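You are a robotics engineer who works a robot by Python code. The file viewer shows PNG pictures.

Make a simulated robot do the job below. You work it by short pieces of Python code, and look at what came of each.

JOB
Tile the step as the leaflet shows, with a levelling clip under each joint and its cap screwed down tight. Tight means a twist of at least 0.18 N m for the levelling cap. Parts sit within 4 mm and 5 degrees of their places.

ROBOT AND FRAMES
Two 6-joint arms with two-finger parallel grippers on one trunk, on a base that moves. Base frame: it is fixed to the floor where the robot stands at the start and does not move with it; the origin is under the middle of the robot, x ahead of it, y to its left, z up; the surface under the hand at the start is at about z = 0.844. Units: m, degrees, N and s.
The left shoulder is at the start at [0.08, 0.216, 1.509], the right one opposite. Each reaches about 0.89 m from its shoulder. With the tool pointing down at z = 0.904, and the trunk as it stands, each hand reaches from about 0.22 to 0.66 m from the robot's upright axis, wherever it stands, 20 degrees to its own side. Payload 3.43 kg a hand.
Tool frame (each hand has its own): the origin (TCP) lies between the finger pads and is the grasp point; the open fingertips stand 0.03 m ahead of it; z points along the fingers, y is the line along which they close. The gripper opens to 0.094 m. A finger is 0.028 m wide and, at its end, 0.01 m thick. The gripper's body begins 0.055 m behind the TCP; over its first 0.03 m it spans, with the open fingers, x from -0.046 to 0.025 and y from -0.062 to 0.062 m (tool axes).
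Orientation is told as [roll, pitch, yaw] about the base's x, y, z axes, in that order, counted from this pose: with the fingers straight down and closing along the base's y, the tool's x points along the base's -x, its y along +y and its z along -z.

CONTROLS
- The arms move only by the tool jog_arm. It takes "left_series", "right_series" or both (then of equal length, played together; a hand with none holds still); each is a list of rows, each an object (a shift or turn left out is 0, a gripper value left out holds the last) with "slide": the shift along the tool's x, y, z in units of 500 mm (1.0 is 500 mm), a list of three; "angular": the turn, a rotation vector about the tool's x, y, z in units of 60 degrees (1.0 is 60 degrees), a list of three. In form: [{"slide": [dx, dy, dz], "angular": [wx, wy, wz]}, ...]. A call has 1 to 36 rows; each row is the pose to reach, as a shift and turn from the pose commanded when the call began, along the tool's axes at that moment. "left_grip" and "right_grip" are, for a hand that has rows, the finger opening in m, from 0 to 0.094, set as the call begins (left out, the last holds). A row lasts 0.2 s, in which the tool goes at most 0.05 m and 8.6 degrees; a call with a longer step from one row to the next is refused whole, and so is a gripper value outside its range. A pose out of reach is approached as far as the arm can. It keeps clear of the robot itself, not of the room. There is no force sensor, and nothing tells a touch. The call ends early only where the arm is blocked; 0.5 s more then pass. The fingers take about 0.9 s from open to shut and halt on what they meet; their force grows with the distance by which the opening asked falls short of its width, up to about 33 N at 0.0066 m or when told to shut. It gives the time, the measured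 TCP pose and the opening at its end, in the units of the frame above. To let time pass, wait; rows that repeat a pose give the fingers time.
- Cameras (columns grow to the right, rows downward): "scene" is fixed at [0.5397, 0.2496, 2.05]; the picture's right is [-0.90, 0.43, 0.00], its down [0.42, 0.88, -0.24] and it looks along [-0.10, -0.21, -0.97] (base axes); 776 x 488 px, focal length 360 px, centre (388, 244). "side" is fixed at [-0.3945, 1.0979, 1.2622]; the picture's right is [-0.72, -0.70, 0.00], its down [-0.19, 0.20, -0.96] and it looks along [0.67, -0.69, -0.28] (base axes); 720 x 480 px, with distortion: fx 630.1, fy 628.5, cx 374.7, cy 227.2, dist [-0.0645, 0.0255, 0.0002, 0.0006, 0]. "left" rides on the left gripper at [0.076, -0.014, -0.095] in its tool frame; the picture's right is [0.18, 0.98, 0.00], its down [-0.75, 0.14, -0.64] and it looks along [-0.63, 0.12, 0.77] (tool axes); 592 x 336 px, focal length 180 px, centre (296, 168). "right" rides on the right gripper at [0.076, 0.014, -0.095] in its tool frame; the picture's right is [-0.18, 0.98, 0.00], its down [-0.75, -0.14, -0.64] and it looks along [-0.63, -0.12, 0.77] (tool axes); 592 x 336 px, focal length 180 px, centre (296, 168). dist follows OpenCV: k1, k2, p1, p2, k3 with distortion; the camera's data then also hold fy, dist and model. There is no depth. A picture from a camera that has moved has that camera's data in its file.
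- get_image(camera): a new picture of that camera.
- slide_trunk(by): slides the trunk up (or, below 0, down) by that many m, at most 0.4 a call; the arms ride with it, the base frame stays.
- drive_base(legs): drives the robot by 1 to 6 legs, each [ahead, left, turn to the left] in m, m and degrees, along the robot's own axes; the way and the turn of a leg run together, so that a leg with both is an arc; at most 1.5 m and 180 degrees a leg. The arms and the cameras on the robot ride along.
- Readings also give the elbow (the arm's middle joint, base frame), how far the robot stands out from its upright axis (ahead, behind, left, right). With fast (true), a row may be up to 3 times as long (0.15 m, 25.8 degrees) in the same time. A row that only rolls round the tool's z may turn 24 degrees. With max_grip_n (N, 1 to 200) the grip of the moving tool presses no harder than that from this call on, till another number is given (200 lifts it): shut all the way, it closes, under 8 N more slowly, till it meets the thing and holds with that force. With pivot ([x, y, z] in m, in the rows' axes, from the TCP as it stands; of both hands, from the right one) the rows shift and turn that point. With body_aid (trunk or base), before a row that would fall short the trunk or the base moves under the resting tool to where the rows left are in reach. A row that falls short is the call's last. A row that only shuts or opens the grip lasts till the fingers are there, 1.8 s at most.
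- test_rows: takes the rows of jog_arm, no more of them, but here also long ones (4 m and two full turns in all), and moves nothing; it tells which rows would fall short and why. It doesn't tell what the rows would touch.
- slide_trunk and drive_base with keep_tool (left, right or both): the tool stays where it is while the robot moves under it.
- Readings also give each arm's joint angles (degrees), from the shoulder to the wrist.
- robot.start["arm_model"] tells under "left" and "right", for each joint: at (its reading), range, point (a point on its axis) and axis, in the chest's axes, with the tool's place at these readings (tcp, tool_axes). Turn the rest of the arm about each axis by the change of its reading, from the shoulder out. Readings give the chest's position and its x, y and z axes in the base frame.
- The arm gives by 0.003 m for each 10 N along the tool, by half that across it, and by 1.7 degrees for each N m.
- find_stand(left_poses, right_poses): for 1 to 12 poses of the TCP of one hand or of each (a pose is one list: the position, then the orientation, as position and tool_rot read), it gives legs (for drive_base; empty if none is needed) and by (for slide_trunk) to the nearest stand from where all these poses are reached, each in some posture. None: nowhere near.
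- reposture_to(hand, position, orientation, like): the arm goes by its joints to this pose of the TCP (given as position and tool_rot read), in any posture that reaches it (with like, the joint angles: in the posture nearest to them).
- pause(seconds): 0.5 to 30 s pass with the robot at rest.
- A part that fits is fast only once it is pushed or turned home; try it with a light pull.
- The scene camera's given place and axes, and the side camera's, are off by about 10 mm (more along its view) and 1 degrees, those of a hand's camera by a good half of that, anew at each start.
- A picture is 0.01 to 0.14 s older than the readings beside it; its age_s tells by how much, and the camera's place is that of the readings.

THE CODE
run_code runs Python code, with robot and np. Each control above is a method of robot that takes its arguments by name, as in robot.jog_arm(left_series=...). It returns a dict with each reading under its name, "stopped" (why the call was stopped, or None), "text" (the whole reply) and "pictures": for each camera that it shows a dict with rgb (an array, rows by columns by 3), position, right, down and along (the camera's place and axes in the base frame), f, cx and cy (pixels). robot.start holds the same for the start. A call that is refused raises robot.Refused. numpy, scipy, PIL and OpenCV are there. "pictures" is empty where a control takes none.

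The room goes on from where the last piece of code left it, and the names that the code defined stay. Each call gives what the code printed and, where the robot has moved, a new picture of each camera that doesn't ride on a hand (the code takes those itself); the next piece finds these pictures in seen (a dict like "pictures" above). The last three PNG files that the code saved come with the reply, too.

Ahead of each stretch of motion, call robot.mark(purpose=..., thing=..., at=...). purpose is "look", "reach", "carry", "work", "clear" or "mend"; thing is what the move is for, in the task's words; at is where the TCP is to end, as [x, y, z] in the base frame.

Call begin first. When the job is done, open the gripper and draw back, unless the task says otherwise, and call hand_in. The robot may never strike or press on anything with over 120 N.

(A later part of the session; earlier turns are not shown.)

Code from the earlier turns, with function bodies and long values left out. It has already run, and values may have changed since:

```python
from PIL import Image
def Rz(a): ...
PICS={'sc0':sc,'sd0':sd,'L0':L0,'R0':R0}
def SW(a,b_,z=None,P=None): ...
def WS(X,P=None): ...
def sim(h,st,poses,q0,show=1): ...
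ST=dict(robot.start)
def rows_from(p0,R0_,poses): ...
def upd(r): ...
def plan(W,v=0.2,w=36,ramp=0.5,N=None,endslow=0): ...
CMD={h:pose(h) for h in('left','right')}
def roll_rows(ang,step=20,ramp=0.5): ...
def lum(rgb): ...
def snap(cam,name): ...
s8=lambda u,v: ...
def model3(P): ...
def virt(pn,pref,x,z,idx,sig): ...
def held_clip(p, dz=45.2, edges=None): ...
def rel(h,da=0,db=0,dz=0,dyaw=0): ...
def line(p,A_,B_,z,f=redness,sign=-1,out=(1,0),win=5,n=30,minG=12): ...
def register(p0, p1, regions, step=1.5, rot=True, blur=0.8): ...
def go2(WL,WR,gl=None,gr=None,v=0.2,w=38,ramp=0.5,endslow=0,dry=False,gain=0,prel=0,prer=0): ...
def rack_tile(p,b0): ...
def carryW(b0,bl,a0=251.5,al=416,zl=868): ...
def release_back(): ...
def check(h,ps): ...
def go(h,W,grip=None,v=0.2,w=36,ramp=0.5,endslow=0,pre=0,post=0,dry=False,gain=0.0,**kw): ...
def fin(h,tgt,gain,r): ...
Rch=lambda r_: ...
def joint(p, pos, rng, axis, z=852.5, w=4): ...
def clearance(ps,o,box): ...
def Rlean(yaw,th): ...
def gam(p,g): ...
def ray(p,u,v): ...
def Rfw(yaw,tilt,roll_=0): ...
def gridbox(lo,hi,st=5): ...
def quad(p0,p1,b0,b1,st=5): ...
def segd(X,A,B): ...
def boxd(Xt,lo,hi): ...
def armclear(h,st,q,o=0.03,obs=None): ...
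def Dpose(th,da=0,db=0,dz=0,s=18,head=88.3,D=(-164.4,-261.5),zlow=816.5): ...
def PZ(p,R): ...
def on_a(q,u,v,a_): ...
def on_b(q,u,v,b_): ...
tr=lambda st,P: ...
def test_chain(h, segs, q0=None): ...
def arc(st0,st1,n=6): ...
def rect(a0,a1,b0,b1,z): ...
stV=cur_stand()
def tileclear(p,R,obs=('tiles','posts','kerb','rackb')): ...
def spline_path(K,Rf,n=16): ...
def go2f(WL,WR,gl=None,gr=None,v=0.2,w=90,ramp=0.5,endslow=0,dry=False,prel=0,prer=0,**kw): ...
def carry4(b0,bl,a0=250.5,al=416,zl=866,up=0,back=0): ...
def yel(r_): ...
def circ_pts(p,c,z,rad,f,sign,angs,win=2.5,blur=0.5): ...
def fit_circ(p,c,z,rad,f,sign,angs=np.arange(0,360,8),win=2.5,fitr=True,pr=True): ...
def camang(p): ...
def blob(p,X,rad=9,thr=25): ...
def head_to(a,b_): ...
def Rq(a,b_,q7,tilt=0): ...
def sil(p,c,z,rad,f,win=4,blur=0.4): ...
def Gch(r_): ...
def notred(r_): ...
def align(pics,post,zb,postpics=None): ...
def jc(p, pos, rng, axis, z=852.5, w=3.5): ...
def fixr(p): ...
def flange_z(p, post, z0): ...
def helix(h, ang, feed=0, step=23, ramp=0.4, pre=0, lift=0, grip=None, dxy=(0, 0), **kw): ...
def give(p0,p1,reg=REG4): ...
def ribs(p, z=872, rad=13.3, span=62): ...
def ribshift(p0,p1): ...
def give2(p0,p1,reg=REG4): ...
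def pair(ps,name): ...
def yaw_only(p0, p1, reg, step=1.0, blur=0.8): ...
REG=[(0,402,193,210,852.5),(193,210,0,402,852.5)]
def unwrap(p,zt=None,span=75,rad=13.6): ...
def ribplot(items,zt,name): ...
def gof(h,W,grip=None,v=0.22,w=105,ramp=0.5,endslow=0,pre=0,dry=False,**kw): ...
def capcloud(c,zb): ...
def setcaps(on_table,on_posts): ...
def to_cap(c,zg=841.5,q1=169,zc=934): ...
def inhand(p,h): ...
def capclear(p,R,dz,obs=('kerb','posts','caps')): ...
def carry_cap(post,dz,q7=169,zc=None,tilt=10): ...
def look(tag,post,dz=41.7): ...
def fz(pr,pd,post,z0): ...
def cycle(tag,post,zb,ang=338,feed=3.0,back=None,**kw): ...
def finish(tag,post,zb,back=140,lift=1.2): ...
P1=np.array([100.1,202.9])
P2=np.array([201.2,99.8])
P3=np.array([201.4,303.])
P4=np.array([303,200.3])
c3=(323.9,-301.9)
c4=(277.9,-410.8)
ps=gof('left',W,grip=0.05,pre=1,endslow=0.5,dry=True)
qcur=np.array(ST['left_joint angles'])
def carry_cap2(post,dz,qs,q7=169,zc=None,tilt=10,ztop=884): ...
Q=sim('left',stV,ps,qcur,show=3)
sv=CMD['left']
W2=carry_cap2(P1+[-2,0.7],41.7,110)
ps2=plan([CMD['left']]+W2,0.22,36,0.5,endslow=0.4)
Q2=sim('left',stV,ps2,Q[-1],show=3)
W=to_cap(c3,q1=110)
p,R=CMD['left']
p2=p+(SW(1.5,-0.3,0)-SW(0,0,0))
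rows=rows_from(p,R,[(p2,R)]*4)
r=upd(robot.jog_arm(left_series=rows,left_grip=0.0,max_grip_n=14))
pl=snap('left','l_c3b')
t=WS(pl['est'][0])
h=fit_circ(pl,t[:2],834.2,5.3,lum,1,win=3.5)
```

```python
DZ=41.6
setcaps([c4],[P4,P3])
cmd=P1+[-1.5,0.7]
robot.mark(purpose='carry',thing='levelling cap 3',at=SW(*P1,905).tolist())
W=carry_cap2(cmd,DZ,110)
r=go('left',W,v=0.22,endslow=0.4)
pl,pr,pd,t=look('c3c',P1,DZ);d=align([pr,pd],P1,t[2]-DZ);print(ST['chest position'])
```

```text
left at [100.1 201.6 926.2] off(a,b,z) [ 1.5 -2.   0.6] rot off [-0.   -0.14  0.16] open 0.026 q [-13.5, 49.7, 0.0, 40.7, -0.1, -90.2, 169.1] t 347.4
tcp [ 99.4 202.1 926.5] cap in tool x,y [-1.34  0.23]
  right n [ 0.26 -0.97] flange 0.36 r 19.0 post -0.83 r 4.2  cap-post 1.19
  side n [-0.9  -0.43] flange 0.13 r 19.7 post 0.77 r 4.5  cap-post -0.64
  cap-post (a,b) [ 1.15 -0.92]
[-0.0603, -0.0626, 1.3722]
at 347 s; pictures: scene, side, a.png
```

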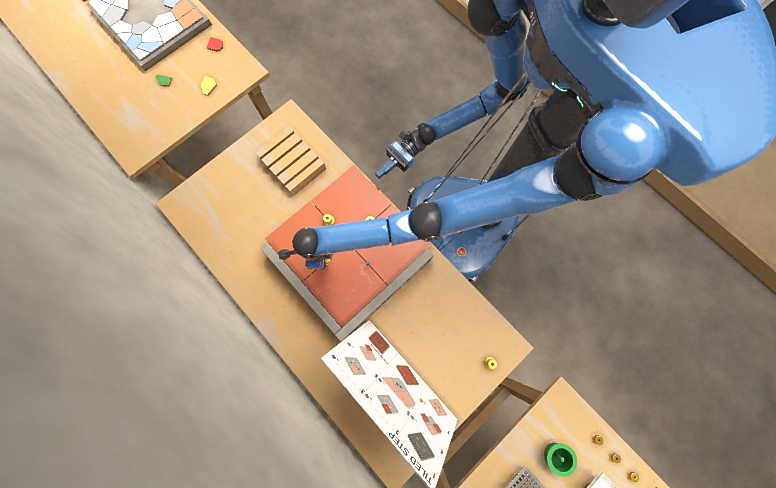

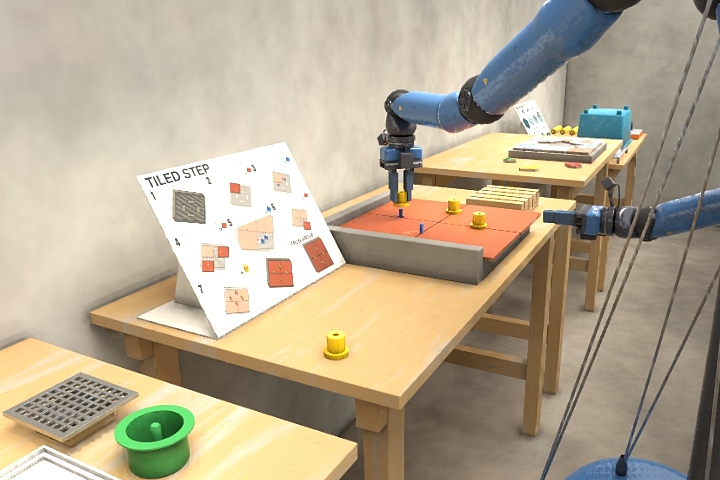

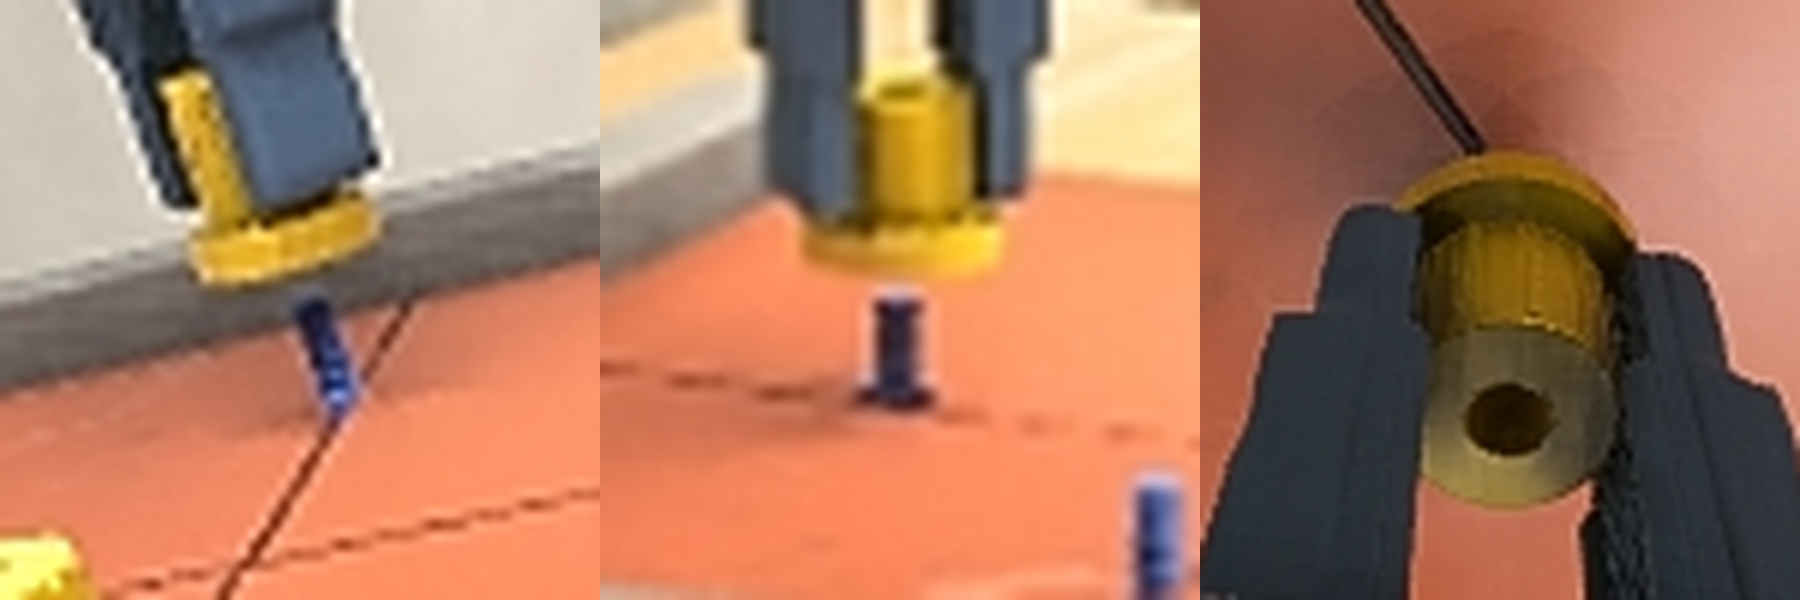

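```python
cmd=cmd+[-1.0,1.2]
r=go('left',[(SW(*cmd,918),Rq(*cmd,169))],v=0.05)
pl,pr,pd,t=look('c3d',P1,DZ);d=align([pr,pd],P1,t[2]-DZ)
```

```text
left at [ 98.5 204.  919.4] off(a,b,z) [ 0.9 -0.8  1.4] rot off [-0.   -0.14  0.2 ] open 0.026 q [-13.6, 50.6, 0.0, 37.5, -0.1, -88.0, 169.2] t 348.5
tcp [ 97.9 204.6 919.2] cap in tool x,y [-1.35  0.23]
  right n [ 0.26 -0.97] flange -1.19 r 19.4 post -0.60 r 4.1  cap-post -0.59
  side n [-0.9  -0.43] flange -0.46 r 19.0 post 0.87 r 4.5  cap-post -1.33
  cap-post (a,b) [1.05 0.89]
at 349 s; pictures: scene, side, a.png
```

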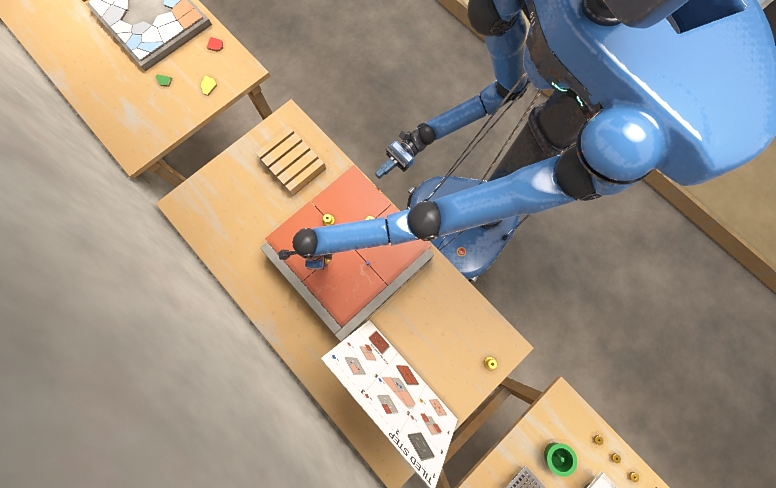

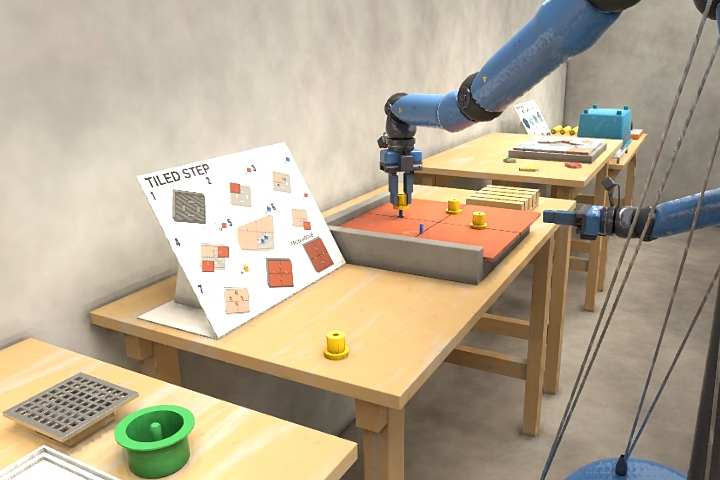

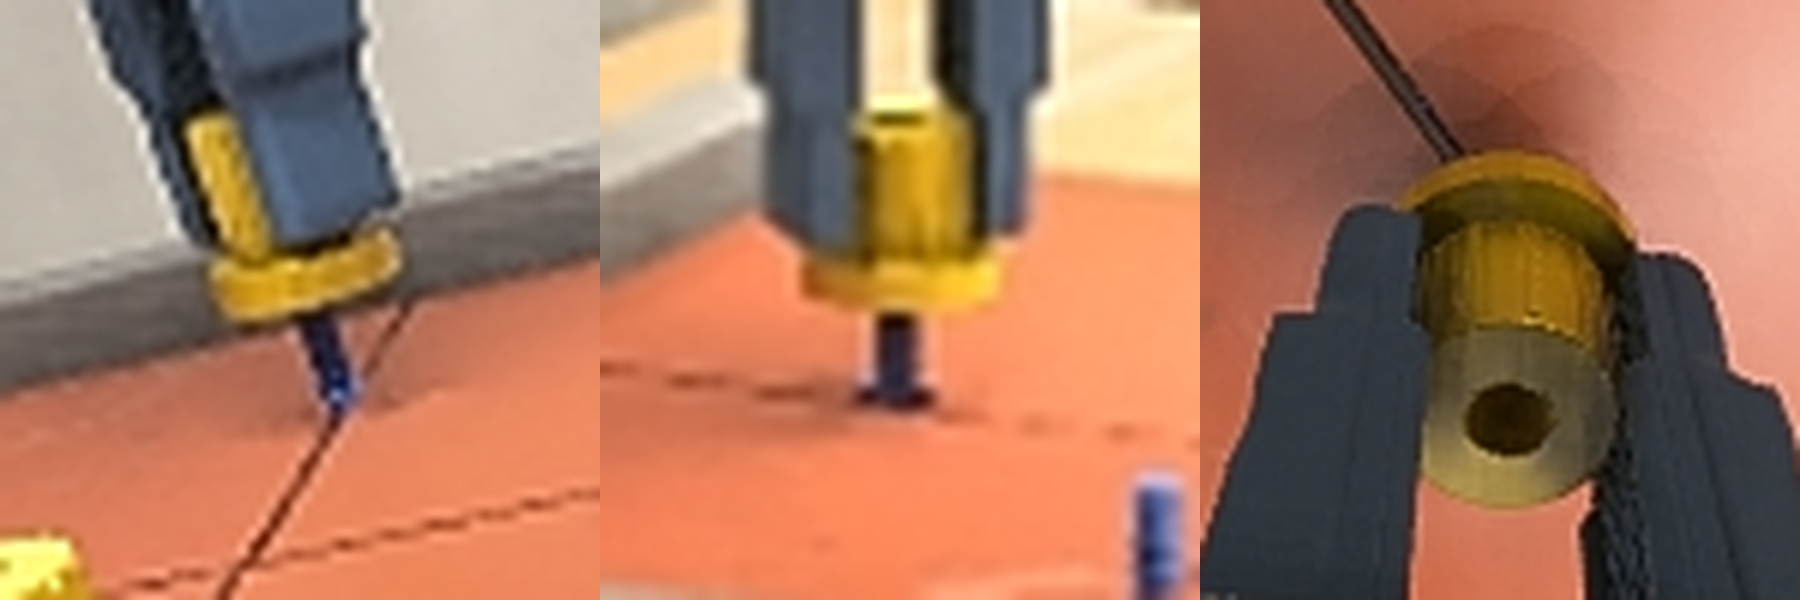

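```python
cmd=cmd+[-0.1,-0.9]
r=go('left',[(SW(*cmd,915.5),Rq(*cmd,169)),(SW(*cmd,905),Rq(*cmd,169))],v=0.05)
pl,pr,pd,t=look('c3e',P1,DZ);zb=fz(pr,pd,P1,866.9)
```

```text
left at [ 97.6 203.3 907.3] off(a,b,z) [ 0.1 -0.6  2.3] rot off [ 0.07 -0.21  0.12] open 0.026 q [-13.5, 51.1, 0.0, 34.4, -0.2, -85.5, 169.2] t 349.5
tcp [ 98.1 203.2 907.9] cap in tool x,y [-1.35  0.21]
flange right 866.94 side 867.61
at 349 s; pictures: scene, side, a.png
```

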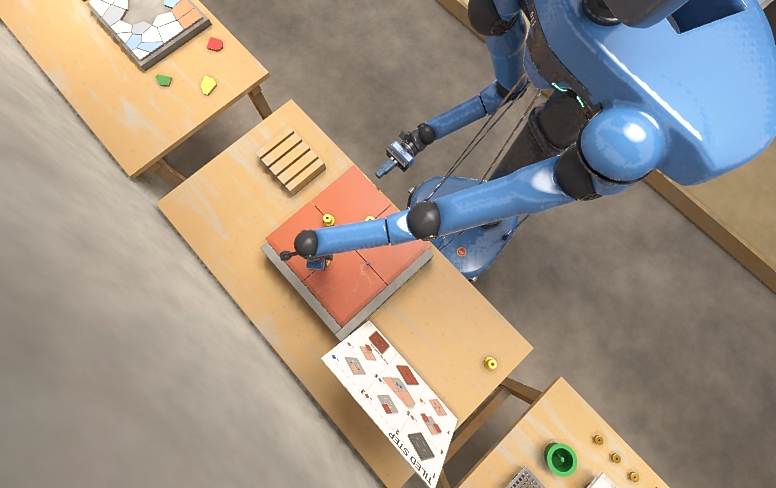

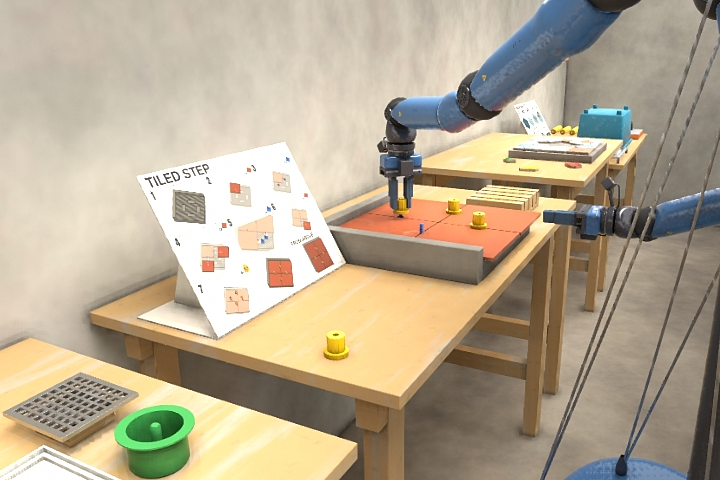

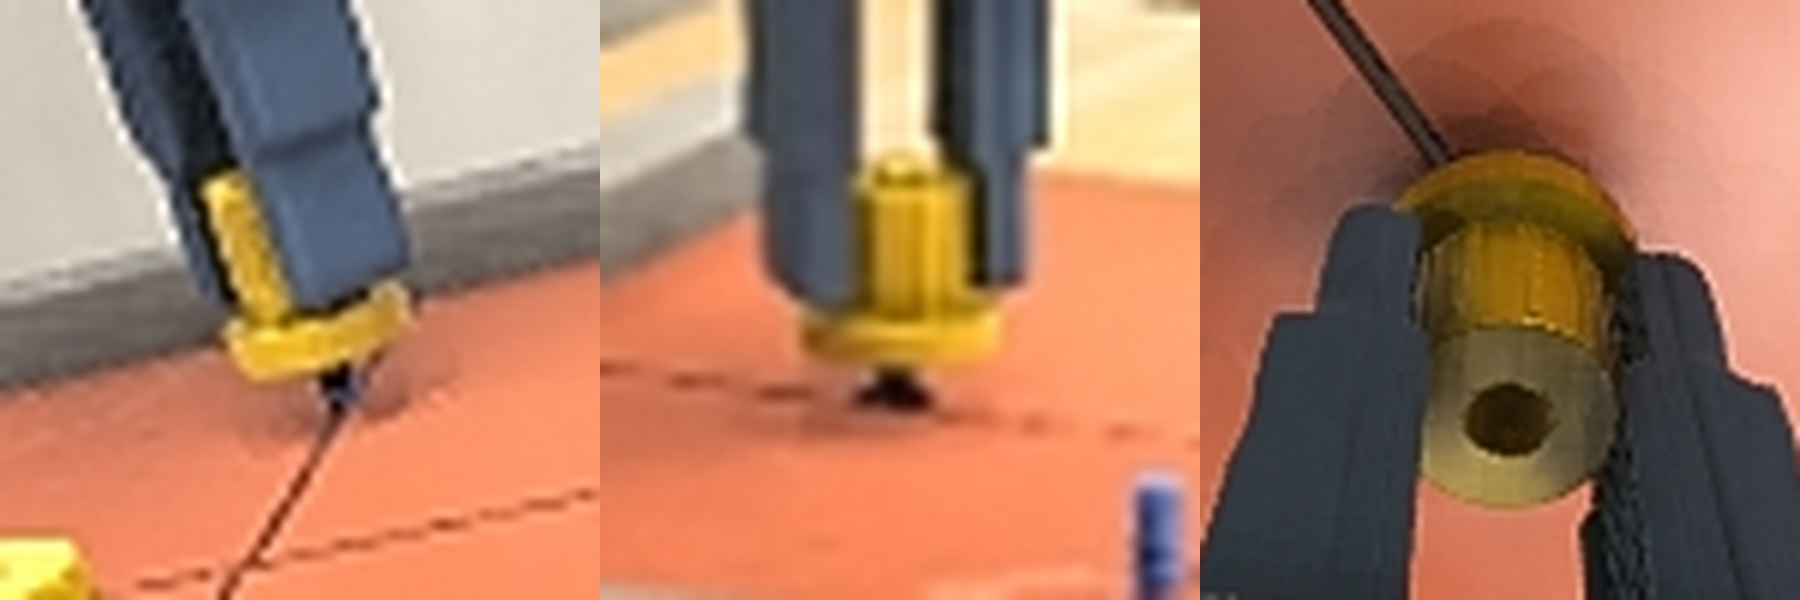

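```python
def helix(h,ang,feed=0,step=23,ramp=0.4,pre=0,lift=0,grip=None,dxy=(0,0),piv=(0,0),**kw):
    A=roll_rows(ang,step,ramp);p0,R0_=CMD[h];d=R0_.T@(SW(dxy[0],dxy[1],0)-SW(0,0,0))*1000;rows=[{'slide':[0,0,0]}]*pre;pv=np.array([*piv,0.])
    for i,a in enumerate(A):
        k=min(1,(i+1)/2);s=d*k+np.array([0,0,feed*a/ang-lift*k])+pv-Rz(a)@pv;rows.append({'slide':(s/500).round(6).tolist(),'angular':[0,0,float(a)/60]})
    a_={h+'_series':rows}
    if grip is not None: a_[h+'_grip']=grip
    try: r=robot.jog_arm(**a_,**kw)
    except robot.Refused as e:
        print('(fast)',e);r=robot.jog_arm(**a_,fast=True,**kw)
    upd(r);fin(h,(p0+R0_@s/1000,R0_@Rz(ang)),0,r);return r
robot.mark(purpose='work',thing='levelling cap 3',at=SW(*P1,895).tolist())
r=helix('left',338,feed=3.3,piv=(-1.1,0.1))
pl,pr,pd,t=look('c3f',P1,DZ);zb=fz(pr,pd,P1,864)
```

```text
left at [ 98.3 202.6 904.8] off(a,b,z) [ 1.  -1.   3.1] rot off [-0.04 -0.09  0.32] open 0.026 q [-13.5, 51.4, 0.0, 33.2, -0.1, -84.5, -168.7] t 353.2
tcp [ 98.1 203.  904.1] cap in tool x,y [-1.37  0.08]
flange right 863.47 side 864.22
at 353 s; pictures: scene, side, a.png
```

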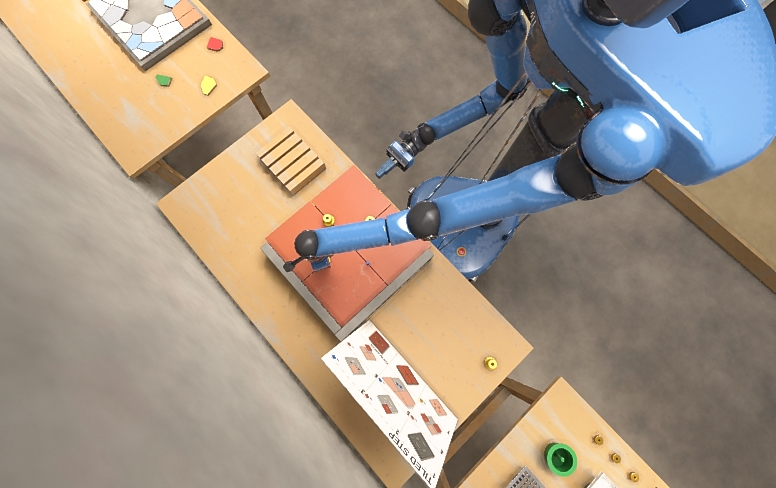

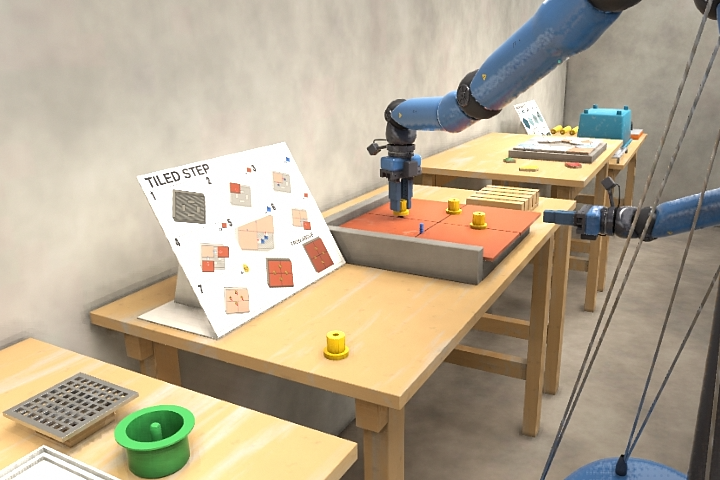

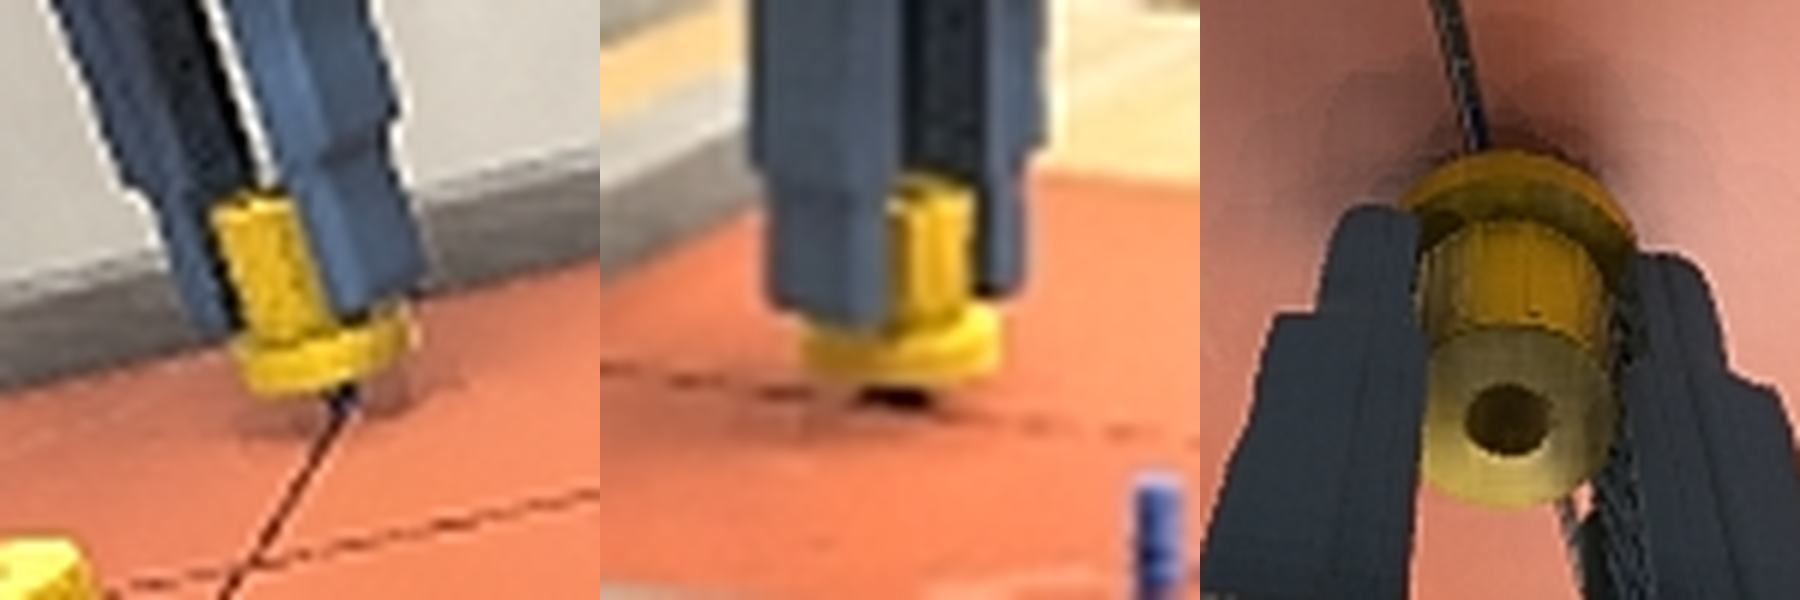

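```python
for k in (2,3,4):
    zb=cycle('c3s%d'%k,P1,zb)
```

```text
left at [ 96.5 203.5 903.3] off(a,b,z) [-0.8 -0.   1.4] rot off [0.07 0.07 0.02] open 0.0421 q [-13.4, 52.0, 0.0, 32.1, 0.0, -84.1, 168.9] t 357.7
  cap-tcp [ 2.3  -0.32] tcp above cap bottom 39.9
left at [100.3 203.  899.9] off(a,b,z) [ 1.4 -0.3  1. ] rot off [ 0.05 -0.13  0.12] open 0.0271 q [-13.5, 51.8, 0.0, 31.8, -0.2, -83.5, -168.8] t 362.6
tcp [ 99.  203.3 900.3] cap in tool x,y [-3.08  0.32]
flange right 860.52 side 860.95
left at [100.5 202.8 899.9] off(a,b,z) [ 1.6 -0.5  0.8] rot off [0.   0.   0.12] open 0.0422 q [-13.5, 51.5, 0.0, 32.4, 0.0, -83.8, 169.2] t 367.0
  cap-tcp [ 1.1  -0.26] tcp above cap bottom 39.5
left at [101.2 203.2 896.7] off(a,b,z) [1.5 0.  0.6] rot off [ 0.14 -0.17  0.02] open 0.0265 q [-13.6, 51.1, 0.0, 32.6, -0.2, -83.6, -168.9] t 372.0
tcp [100.2 202.7 896.8] cap in tool x,y [-2.2   0.33]
flange right 857.61 side 857.23
left at [100.4 201.8 898.2] off(a,b,z) [ 0.7 -1.3  1.9] rot off [-0.07  0.07 -0.18] open 0.0425 q [-13.5, 51.3, 0.0, 32.1, 0.1, -83.5, 168.9] t 376.3
  cap-tcp [ 1.01 -0.28] tcp above cap bottom 40.6
left at [102.3 201.9 893.6] off(a,b,z) [ 1.9 -1.   0.3] rot off [-0.09  0.04 -0.28] open 0.0268 q [-13.5, 51.4, 0.0, 31.3, 0.0, -82.7, -169.3] t 381.3
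tcp [101.4 202.1 893.7] cap in tool x,y [-1.86  0.28]
flange right 854.84 side 855.51
at 381 s; pictures: scene, side, a.png
```

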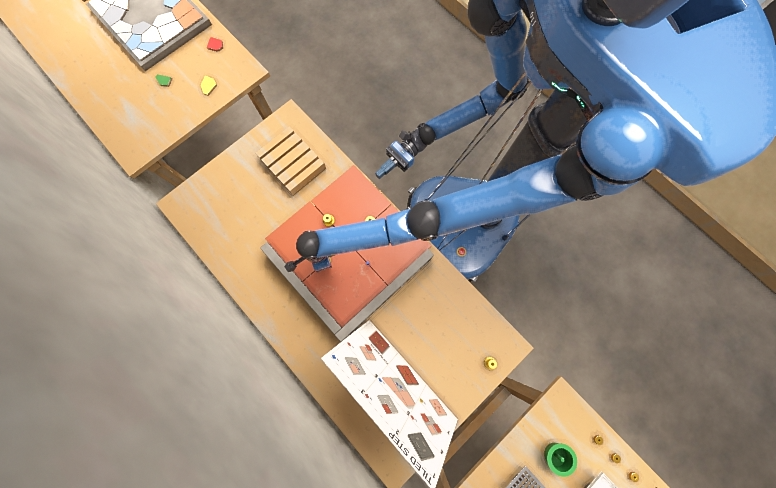

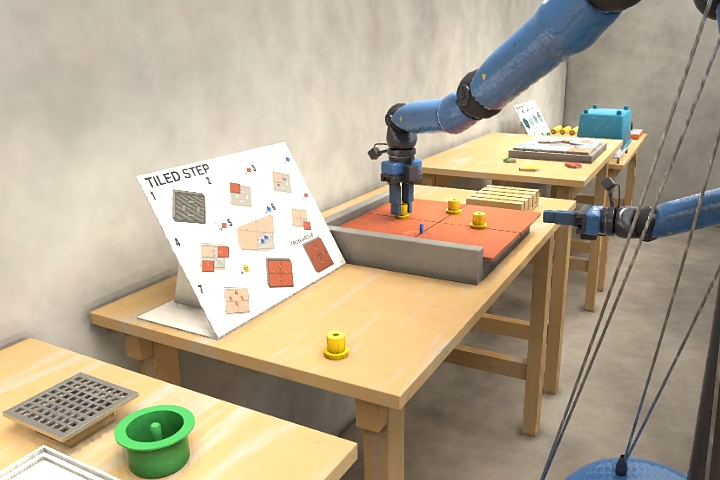

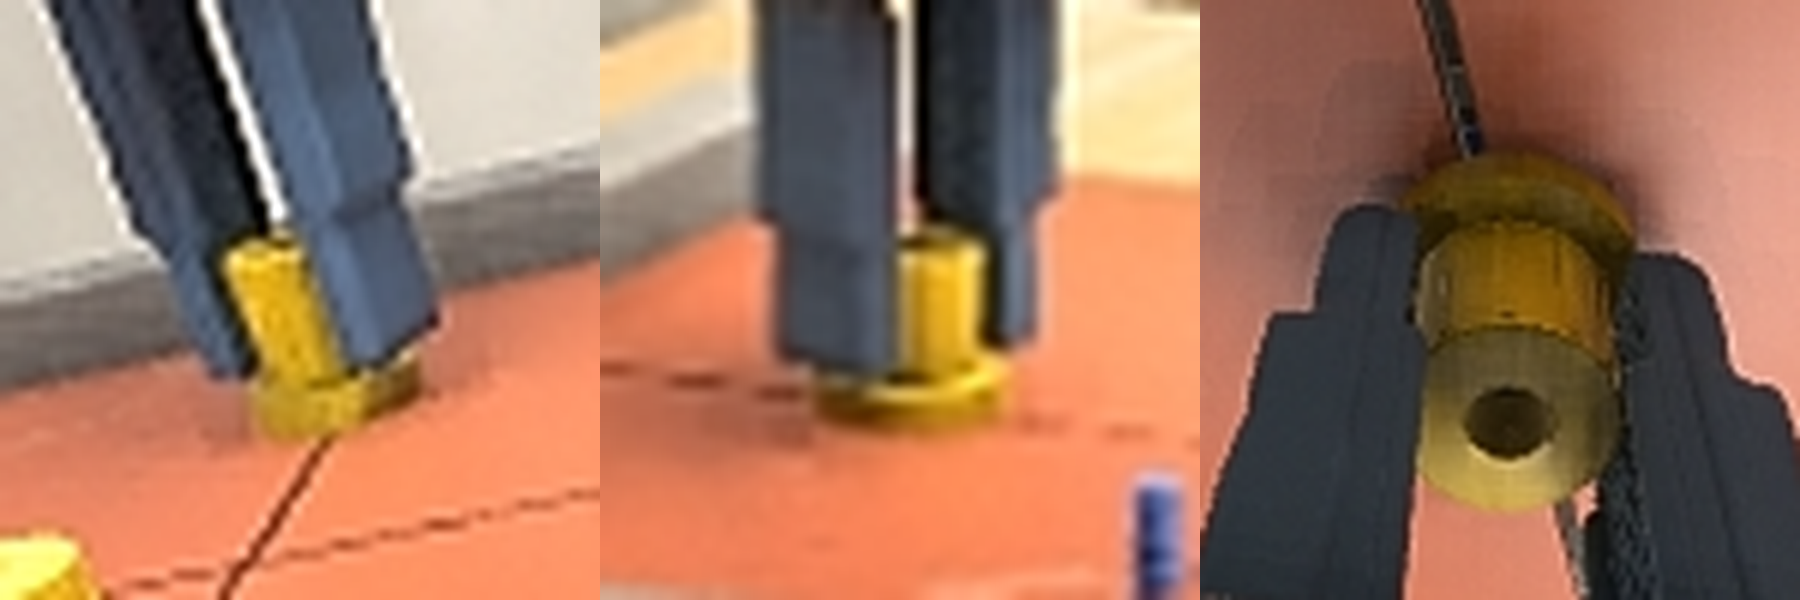

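```python
pr=fixr(snap('right','r_c3g'));pd=snap('side','d_c3g');pl=snap('left','l_c3g')
for p in (pr,pd):
    for P_,nm in((P1,'P1'),(P3,'P3'),(P4,'P4')):
        try: print(p['cam'],nm,sil(p,P_,[857,858,859],20,Gch))
        except Exception as e: print(e)
t=WS(pl['est'][0]);print(t);h=fit_circ(pl,t[:2],855.0+33,5.3,lum,1,win=3)
print(WS(CMD['left'][0]))
```

```text
right P1 (np.float64(-0.045680663631623375), np.float64(19.145527868548733), array([ 0.2596, -0.9657]))
right P3 (np.float64(-0.606515230833077), np.float64(19.041651639377456), array([ 0.0585, -0.9983]))
right P4 (np.float64(-1.3730459991592205), np.float64(19.229968120550208), array([ 0.4485, -0.8938]))
side P1 (np.float64(-0.7014004165911949), np.float64(19.183707129695282), array([-0.9038, -0.4279]))
side P3 (np.float64(-0.790500692607365), np.float64(19.52577280402317), array([-0.937 , -0.3492]))
side P4 (np.float64(0.5250044529847546), np.float64(19.38321902992648), array([-0.9506, -0.3105]))
[101.4269 202.0643 893.6534]
 circle z=888.0 [101.25 202.     5.22] n 44 sd 0.26
[100.3855 202.926  893.3   ]
at 381 s; pictures: none, as the robot has not moved
```

```python
def finish(tag,post,zb,back=200,lift=1.2,last=24,dxy=(0,0)):
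    r=helix('left',-back,pre=1,lift=lift,grip=0.042)
    p0=snap('left','l_'+tag+'f0');t=WS(p0['est'][0]);h=fit_circ(p0,t[:2],zb+33.0,5.3,lum,1,pr=False,win=3);d=h[:2]-t[:2]
    print('  cap-tcp',d.round(2),'tcp above cap bottom %.1f'%(t[2]-zb));assert np.linalg.norm(d)<3 and t[2]-zb>37.5
    r=helix('left',back-last,feed=0.8,pre=1,grip=0.0,step=18,dxy=dxy)
    p1=snap('left','l_'+tag+'f1')
    r=helix('left',last,pre=1,grip=0.0,step=6,ramp=0.2,max_grip_n=200)
    p2,pr,pd,t=look(tag+'f2',post);fz(pr,pd,post,854.5)
    ribplot([('seated',p1),('tight',p2)],887.0,'b.png');pair([p1,p2],'c.png');return p1,p2
p1,p2=finish('c3',P1,854.9,back=200,lift=1.2)
```

```text
left at [101.6 202.2 896.4] off(a,b,z) [ 1.2 -0.7  1.9] rot off [-0.01 -0.2   0.02] open 0.0418 q [-13.6, 50.9, 0.0, 32.9, 0.0, -83.6, 31.1] t 384.4
  cap-tcp [ 0.29 -0.18] tcp above cap bottom 41.7
left at [101.6 202.3 895.4] off(a,b,z) [ 1.2 -0.6  1.7] rot off [0.   0.   0.02] open 0.0268 q [-13.5, 51.2, 0.0, 32.0, 0.1, -83.2, -145.0] t 388.5
left at [102.7 202.  895.4] off(a,b,z) [ 2.4 -1.   1.7] rot off [0.04 0.09 0.42] open 0.0251 q [-13.6, 51.4, 0.0, 31.4, 0.0, -83.0, -168.5] t 390.1
tcp [102.2 202.4 895.5] cap in tool x,y [-0.09  0.2 ]
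flange right 854.35 side 855.01
at 390 s; pictures: scene, side, a.png, b.png, c.png
```

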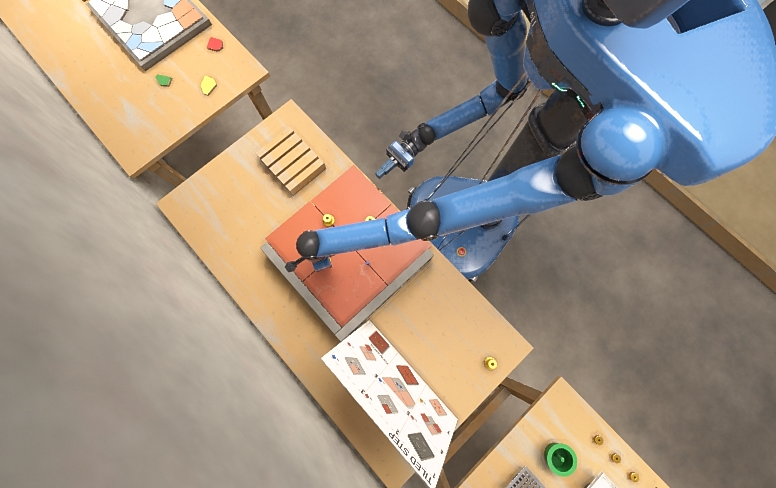

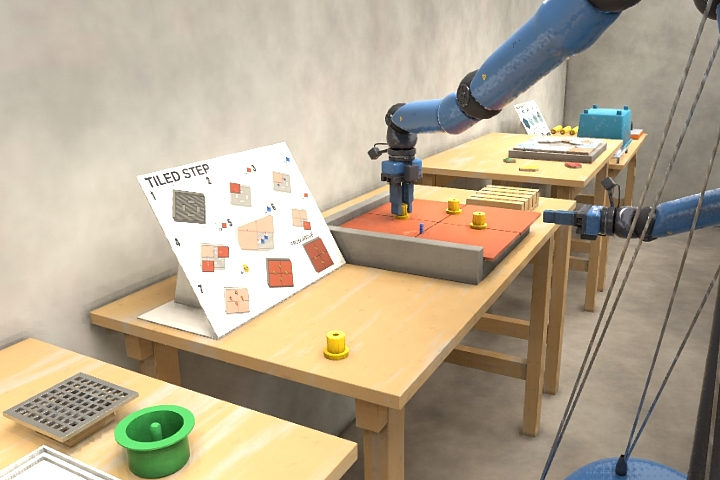

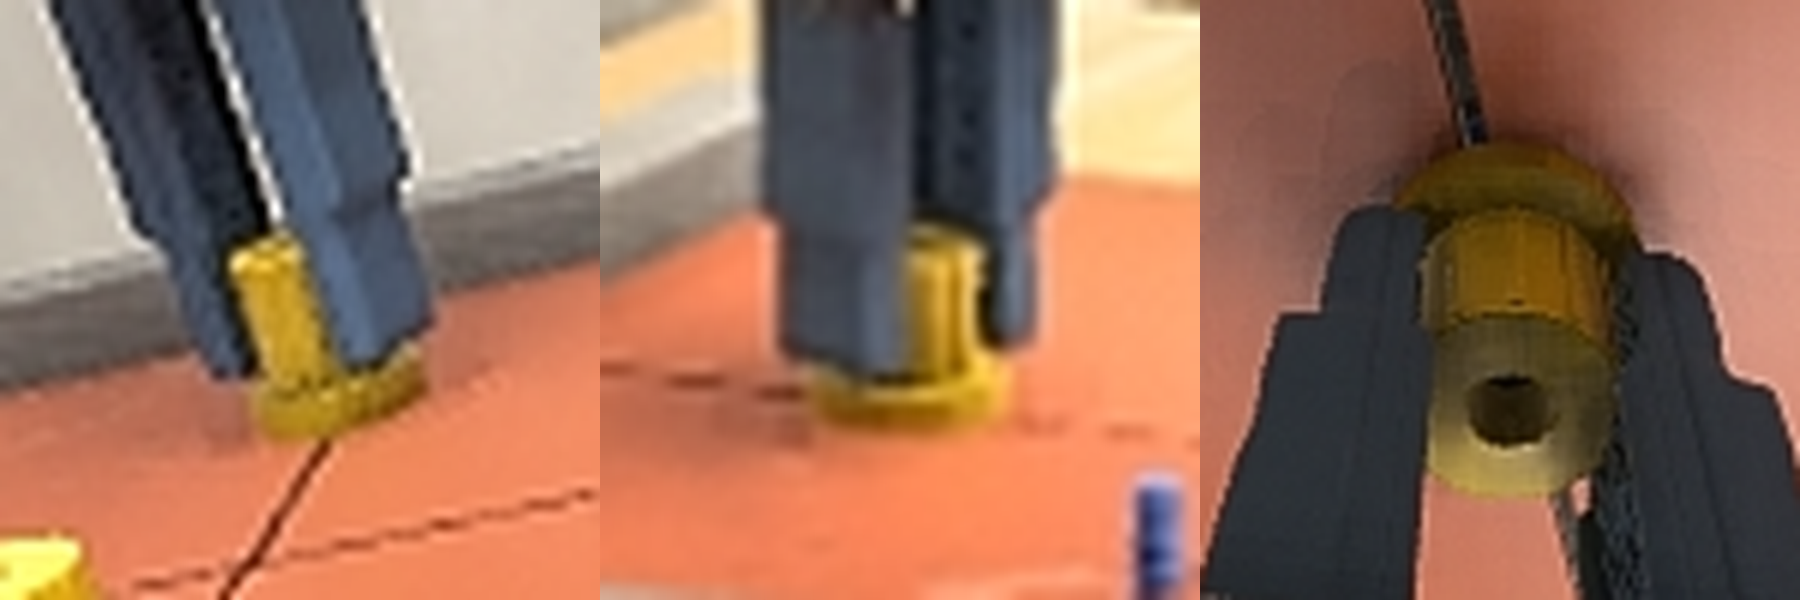

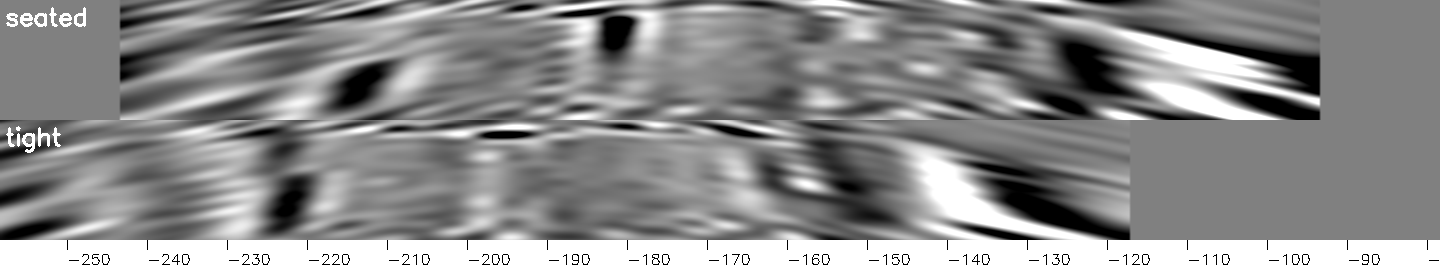

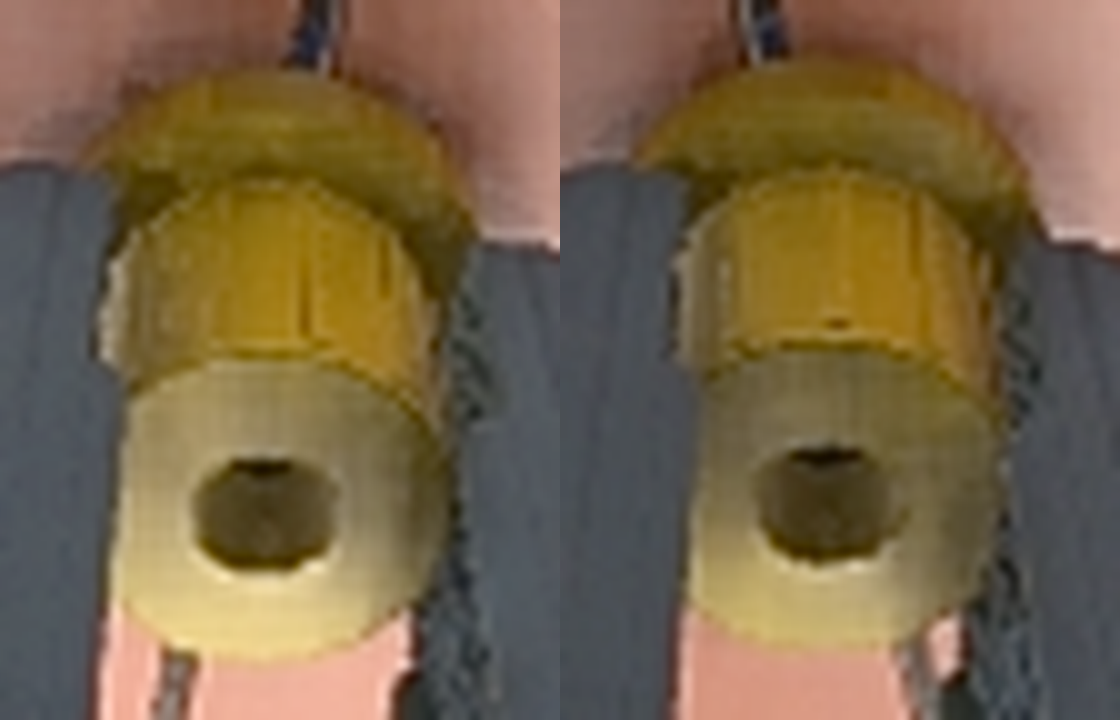

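```python
print(REG if not hasattr(REG,'shape') else REG.shape)
pa=snap('left','l_c3h')
r=upd(robot.jog_arm(left_series=[{'slide':[0,0,0]}]*2,left_grip=0.05));fin('left',CMD['left'],0,r)
pb=snap('left','l_c3i')
print(yaw_only(pa,pb,REG))
Image.fromarray(np.vstack([pa['rgb'],pb['rgb']])).resize((1184,1344),Image.LANCZOS).save('a.png')
```

```text
[(0, 402, 193, 210, 852.5), (193, 210, 0, 402, 852.5)]
left at [101.6 202.3 895.5] off(a,b,z) [ 1.2 -0.6  1.8] rot off [ 0.08  0.18 -0.28] open 0.0501 q [-13.6, 51.7, 0.0, 31.1, 0.0, -82.9, -169.0] t 391.0
 yaw -0.499 shift [ 0.03 -1.15  0.08] tilt [-0. -0.] n 819 rms 3.5
-0.4985890969634449
at 391 s; pictures: scene, side, a.png
```

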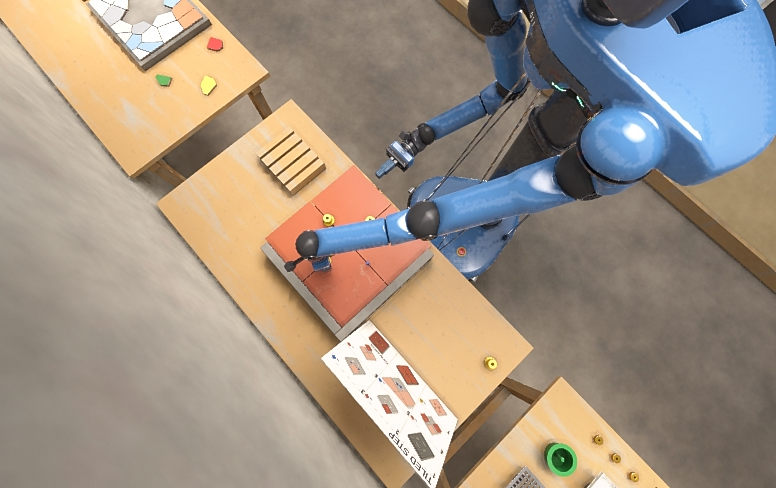

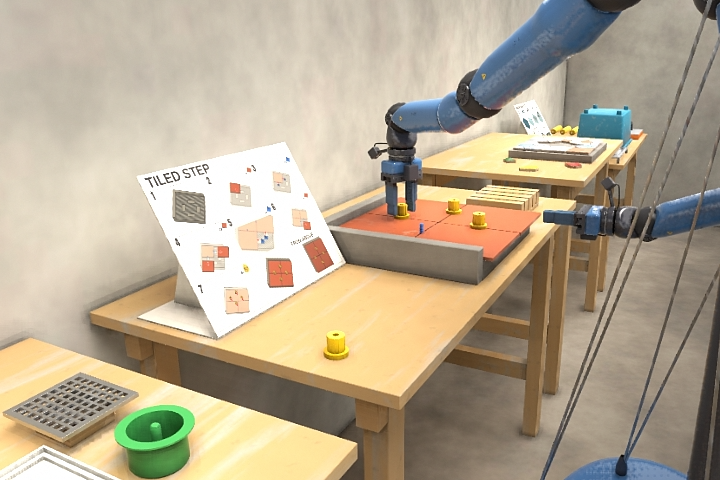

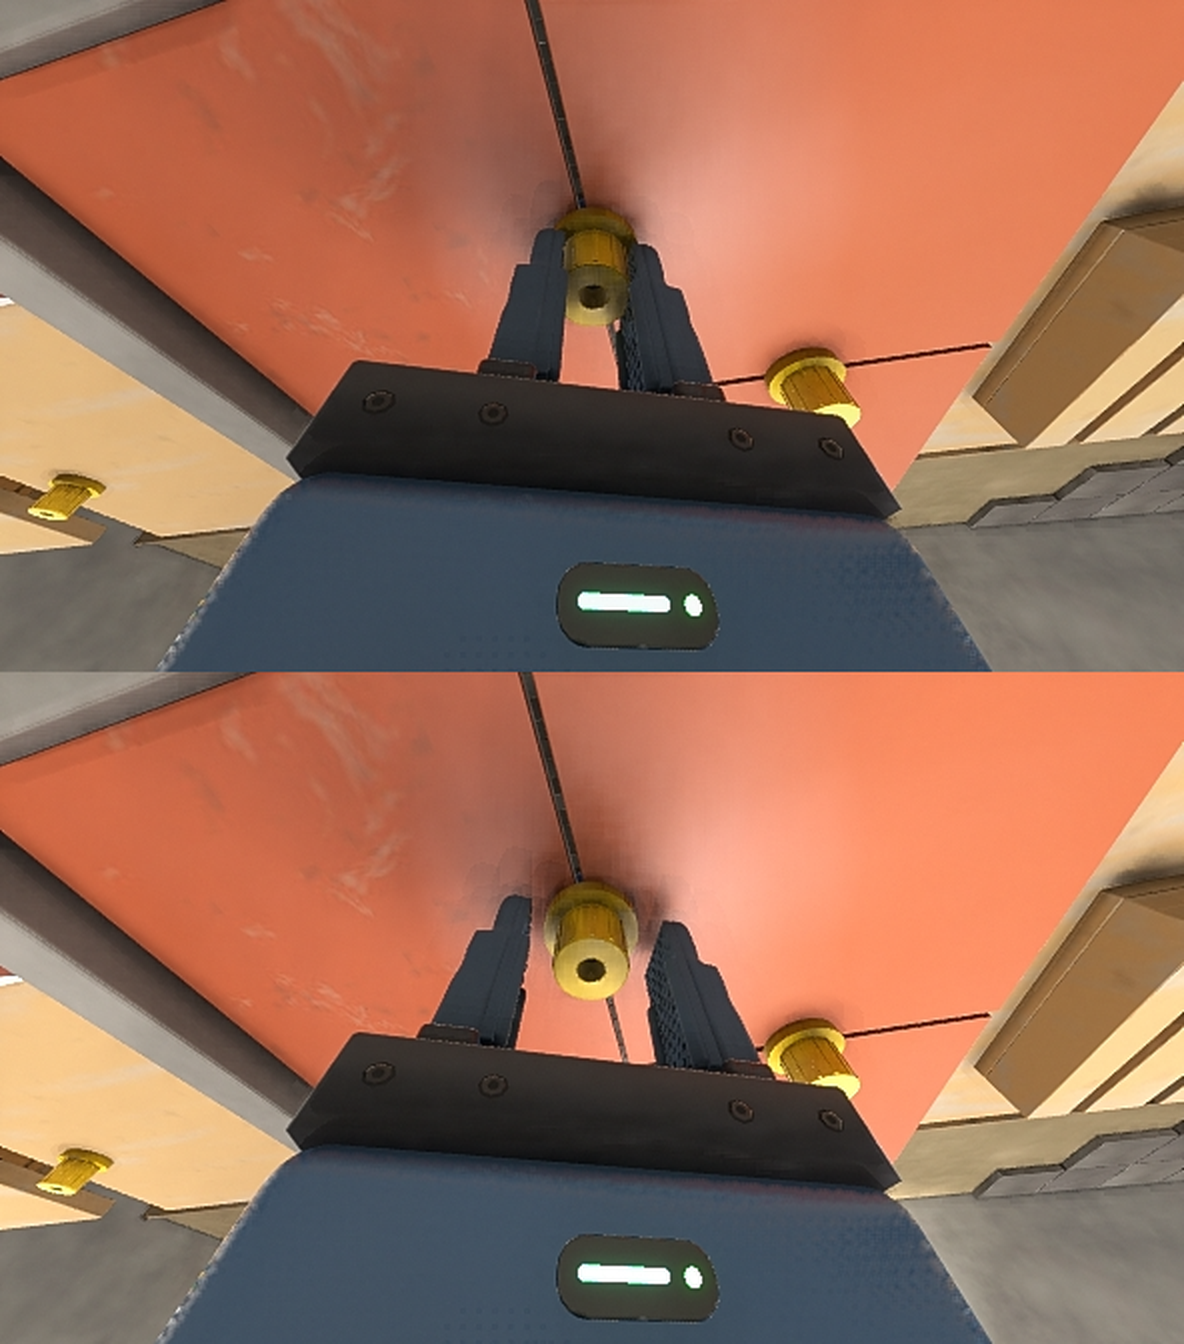

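```python
for k in ('l_c3a','l_c3b'):
    h=fit_circ(PICS[k],np.array([278.5,-412]),834.2,5.3,lum,1,win=3.5)
c4=(278.3,-411.5)
setcaps([],[P4,P3,P1])
qcur=np.array(ST['left_joint angles'])
W=to_cap(c4,q1=104);ps=gof('left',W,grip=0.05,pre=0,endslow=0.5,dry=True)
Q=sim('left',stV,ps,qcur,show=4)
def mins(Q,o):
    out={}
    for i,q in enumerate(Q):
        for k,v in armclear('left',stV,q,o=o).items():
            if k not in out or v[0]<out[k][0]: out[k]=(v[0],v[1],i)
    return out
print(mins(Q[3:],0.05))
sv=CMD['left'];CMD['left']=ps[-1]
W2=carry_cap2(P2+[-1.5,0.7],41.7,104);ps2=plan([CMD['left']]+W2,0.22,36,0.5,endslow=0.4)
CMD['left']=sv
Q2=sim('left',stV,ps2,Q[-1],show=4);print(mins(Q2,0.026));print([capclear(*x,41.7) for x in ps2])
Q3=sim('left',stV,[(SW(*P2,894),Rq(*P2,q)) for q in range(169,-170,-13)],Q2[-1],show=0);print(mins(Q3,0.042))
```

```text
circle z=834.2 [ 279.34 -412.73    5.16] n 45 sd 0.14
 circle z=834.2 [ 278.93 -413.4     5.22] n 45 sd 0.14
24 every row is in reach
0 [100. 203. 899.] [ -14.   52.   31.    0.  -83. -168.] err 0.0 elb [0.38 0.14 1.18] wr [0.68 0.07 1.1 ]
4 [123. 124. 934.] [  -8.   30.   77.    0.  -99. -106.] err 0.0 elb [0.29 0.18 1.08] wr [0.6  0.14 1.14]
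8 [170. -37. 934.] [   7.   13.  103.   -0. -106.  -63.] err 0.0 elb [0.2  0.23 1.03] wr [0.5  0.27 1.14]
12 [ 217. -199.  931.] [  28.    5.  113.   -0. -109.  -24.] err 0.0 elb [0.14 0.25 1.02] wr [0.4  0.39 1.13]
16 [ 260. -347.  918.] [  50.    8.  108.   -0. -110.   26.] err 0.0 elb [0.13 0.28 1.02] wr [0.33 0.51 1.12]
20 [ 278. -410.  871.] [  59.   12.   94.   -0. -106.   93.] err 0.0 elb [0.14 0.31 1.03] wr [0.3  0.58 1.08]
23 [ 278. -412.  842.] [  59.   11.   89.   -0. -100.  104.] err 0.0 elb [0.13 0.31 1.03] wr [0.3  0.58 1.05]
{'leaflet': (91, 'fing', 4), 'brace': (172, 'cam', 2), 'foot': (177, 'fing', 4), 'kerb': (24, 'fing', 4), 'tiles': (46, 'fing', 2), 'posts': (29, 'fing', 0), 'wall': (250, 'cam', 0), 'table': (154, 'fing', 0), 'rack': (288, 'fing', 0), 'rackb': (288, 'fing', 0), 'front': (238, 'body', 1), 'caps': (18, 'fing', 0)}
0 [ 278. -411.  847.] [  59.   11.   90.   -0. -101.  104.] err 0.0 elb [0.13 0.31 1.02] wr [0.3  0.58 1.05]
4 [ 264. -318.  940.] [  47.    4.  116.   -0. -111.  116.] err 0.0 elb [0.12 0.26 1.01] wr [0.32 0.48 1.14]
8 [ 237. -145.  940.] [  20.    4.  117.   -1. -114.  141.] err 0.0 elb [0.14 0.24 1.01] wr [0.41 0.34 1.14]
12 [211.  27. 940.] [  -3.   15.  102.   -1. -115.  163.] err 0.0 elb [0.21 0.21 1.03] wr [0.51 0.19 1.14]
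16 [200. 100. 926.] [ -10.   22.   89.    0. -111.  169.] err 0.0 elb [0.25 0.19 1.05] wr [0.55 0.13 1.13]
{'leaflet': (150, 'fing', 11), 'brace': (192, 'cam', 8), 'foot': (237, 'fing', 11), 'kerb': (34, 'fing', 11), 'tiles': (43, 'fing', 16), 'posts': (19, 'fing', 16), 'wall': (324, 'cam', 15), 'table': (225, 'fing', 15), 'rack': (348, 'body', 16), 'rackb': (348, 'body', 16), 'front': (185, 'fing', 16), 'caps': (105, 'fing', 16)}
[(362, 491, 571), (357, 487, 567), (349, 477, 559), (316, 443, 526), (272, 399, 484), (229, 355, 441), (185, 311, 398), (142, 267, 356), (99, 223, 315), (58, 179, 274), (25, 136, 234), (22, 93, 196), (24, 52, 160), (50, 21, 131), (71, 13, 114), (79, 7, 106), (81, 7, 105)]
{'leaflet': (139, 'cam', 23), 'brace': (217, 'cam', 22), 'foot': (234, 'fing', 0), 'kerb': (61, 'fing', 9), 'tiles': (11, 'fing', 0), 'posts': (0, 'fing', 0), 'wall': (315, 'cam', 26), 'table': (207, 'fing', 2), 'rack': (298, 'cam', 5), 'rackb': (298, 'cam', 5), 'front': (164, 'cam', 10), 'caps': (87, 'fing', 2)}
at 391 s; pictures: scene, side
```

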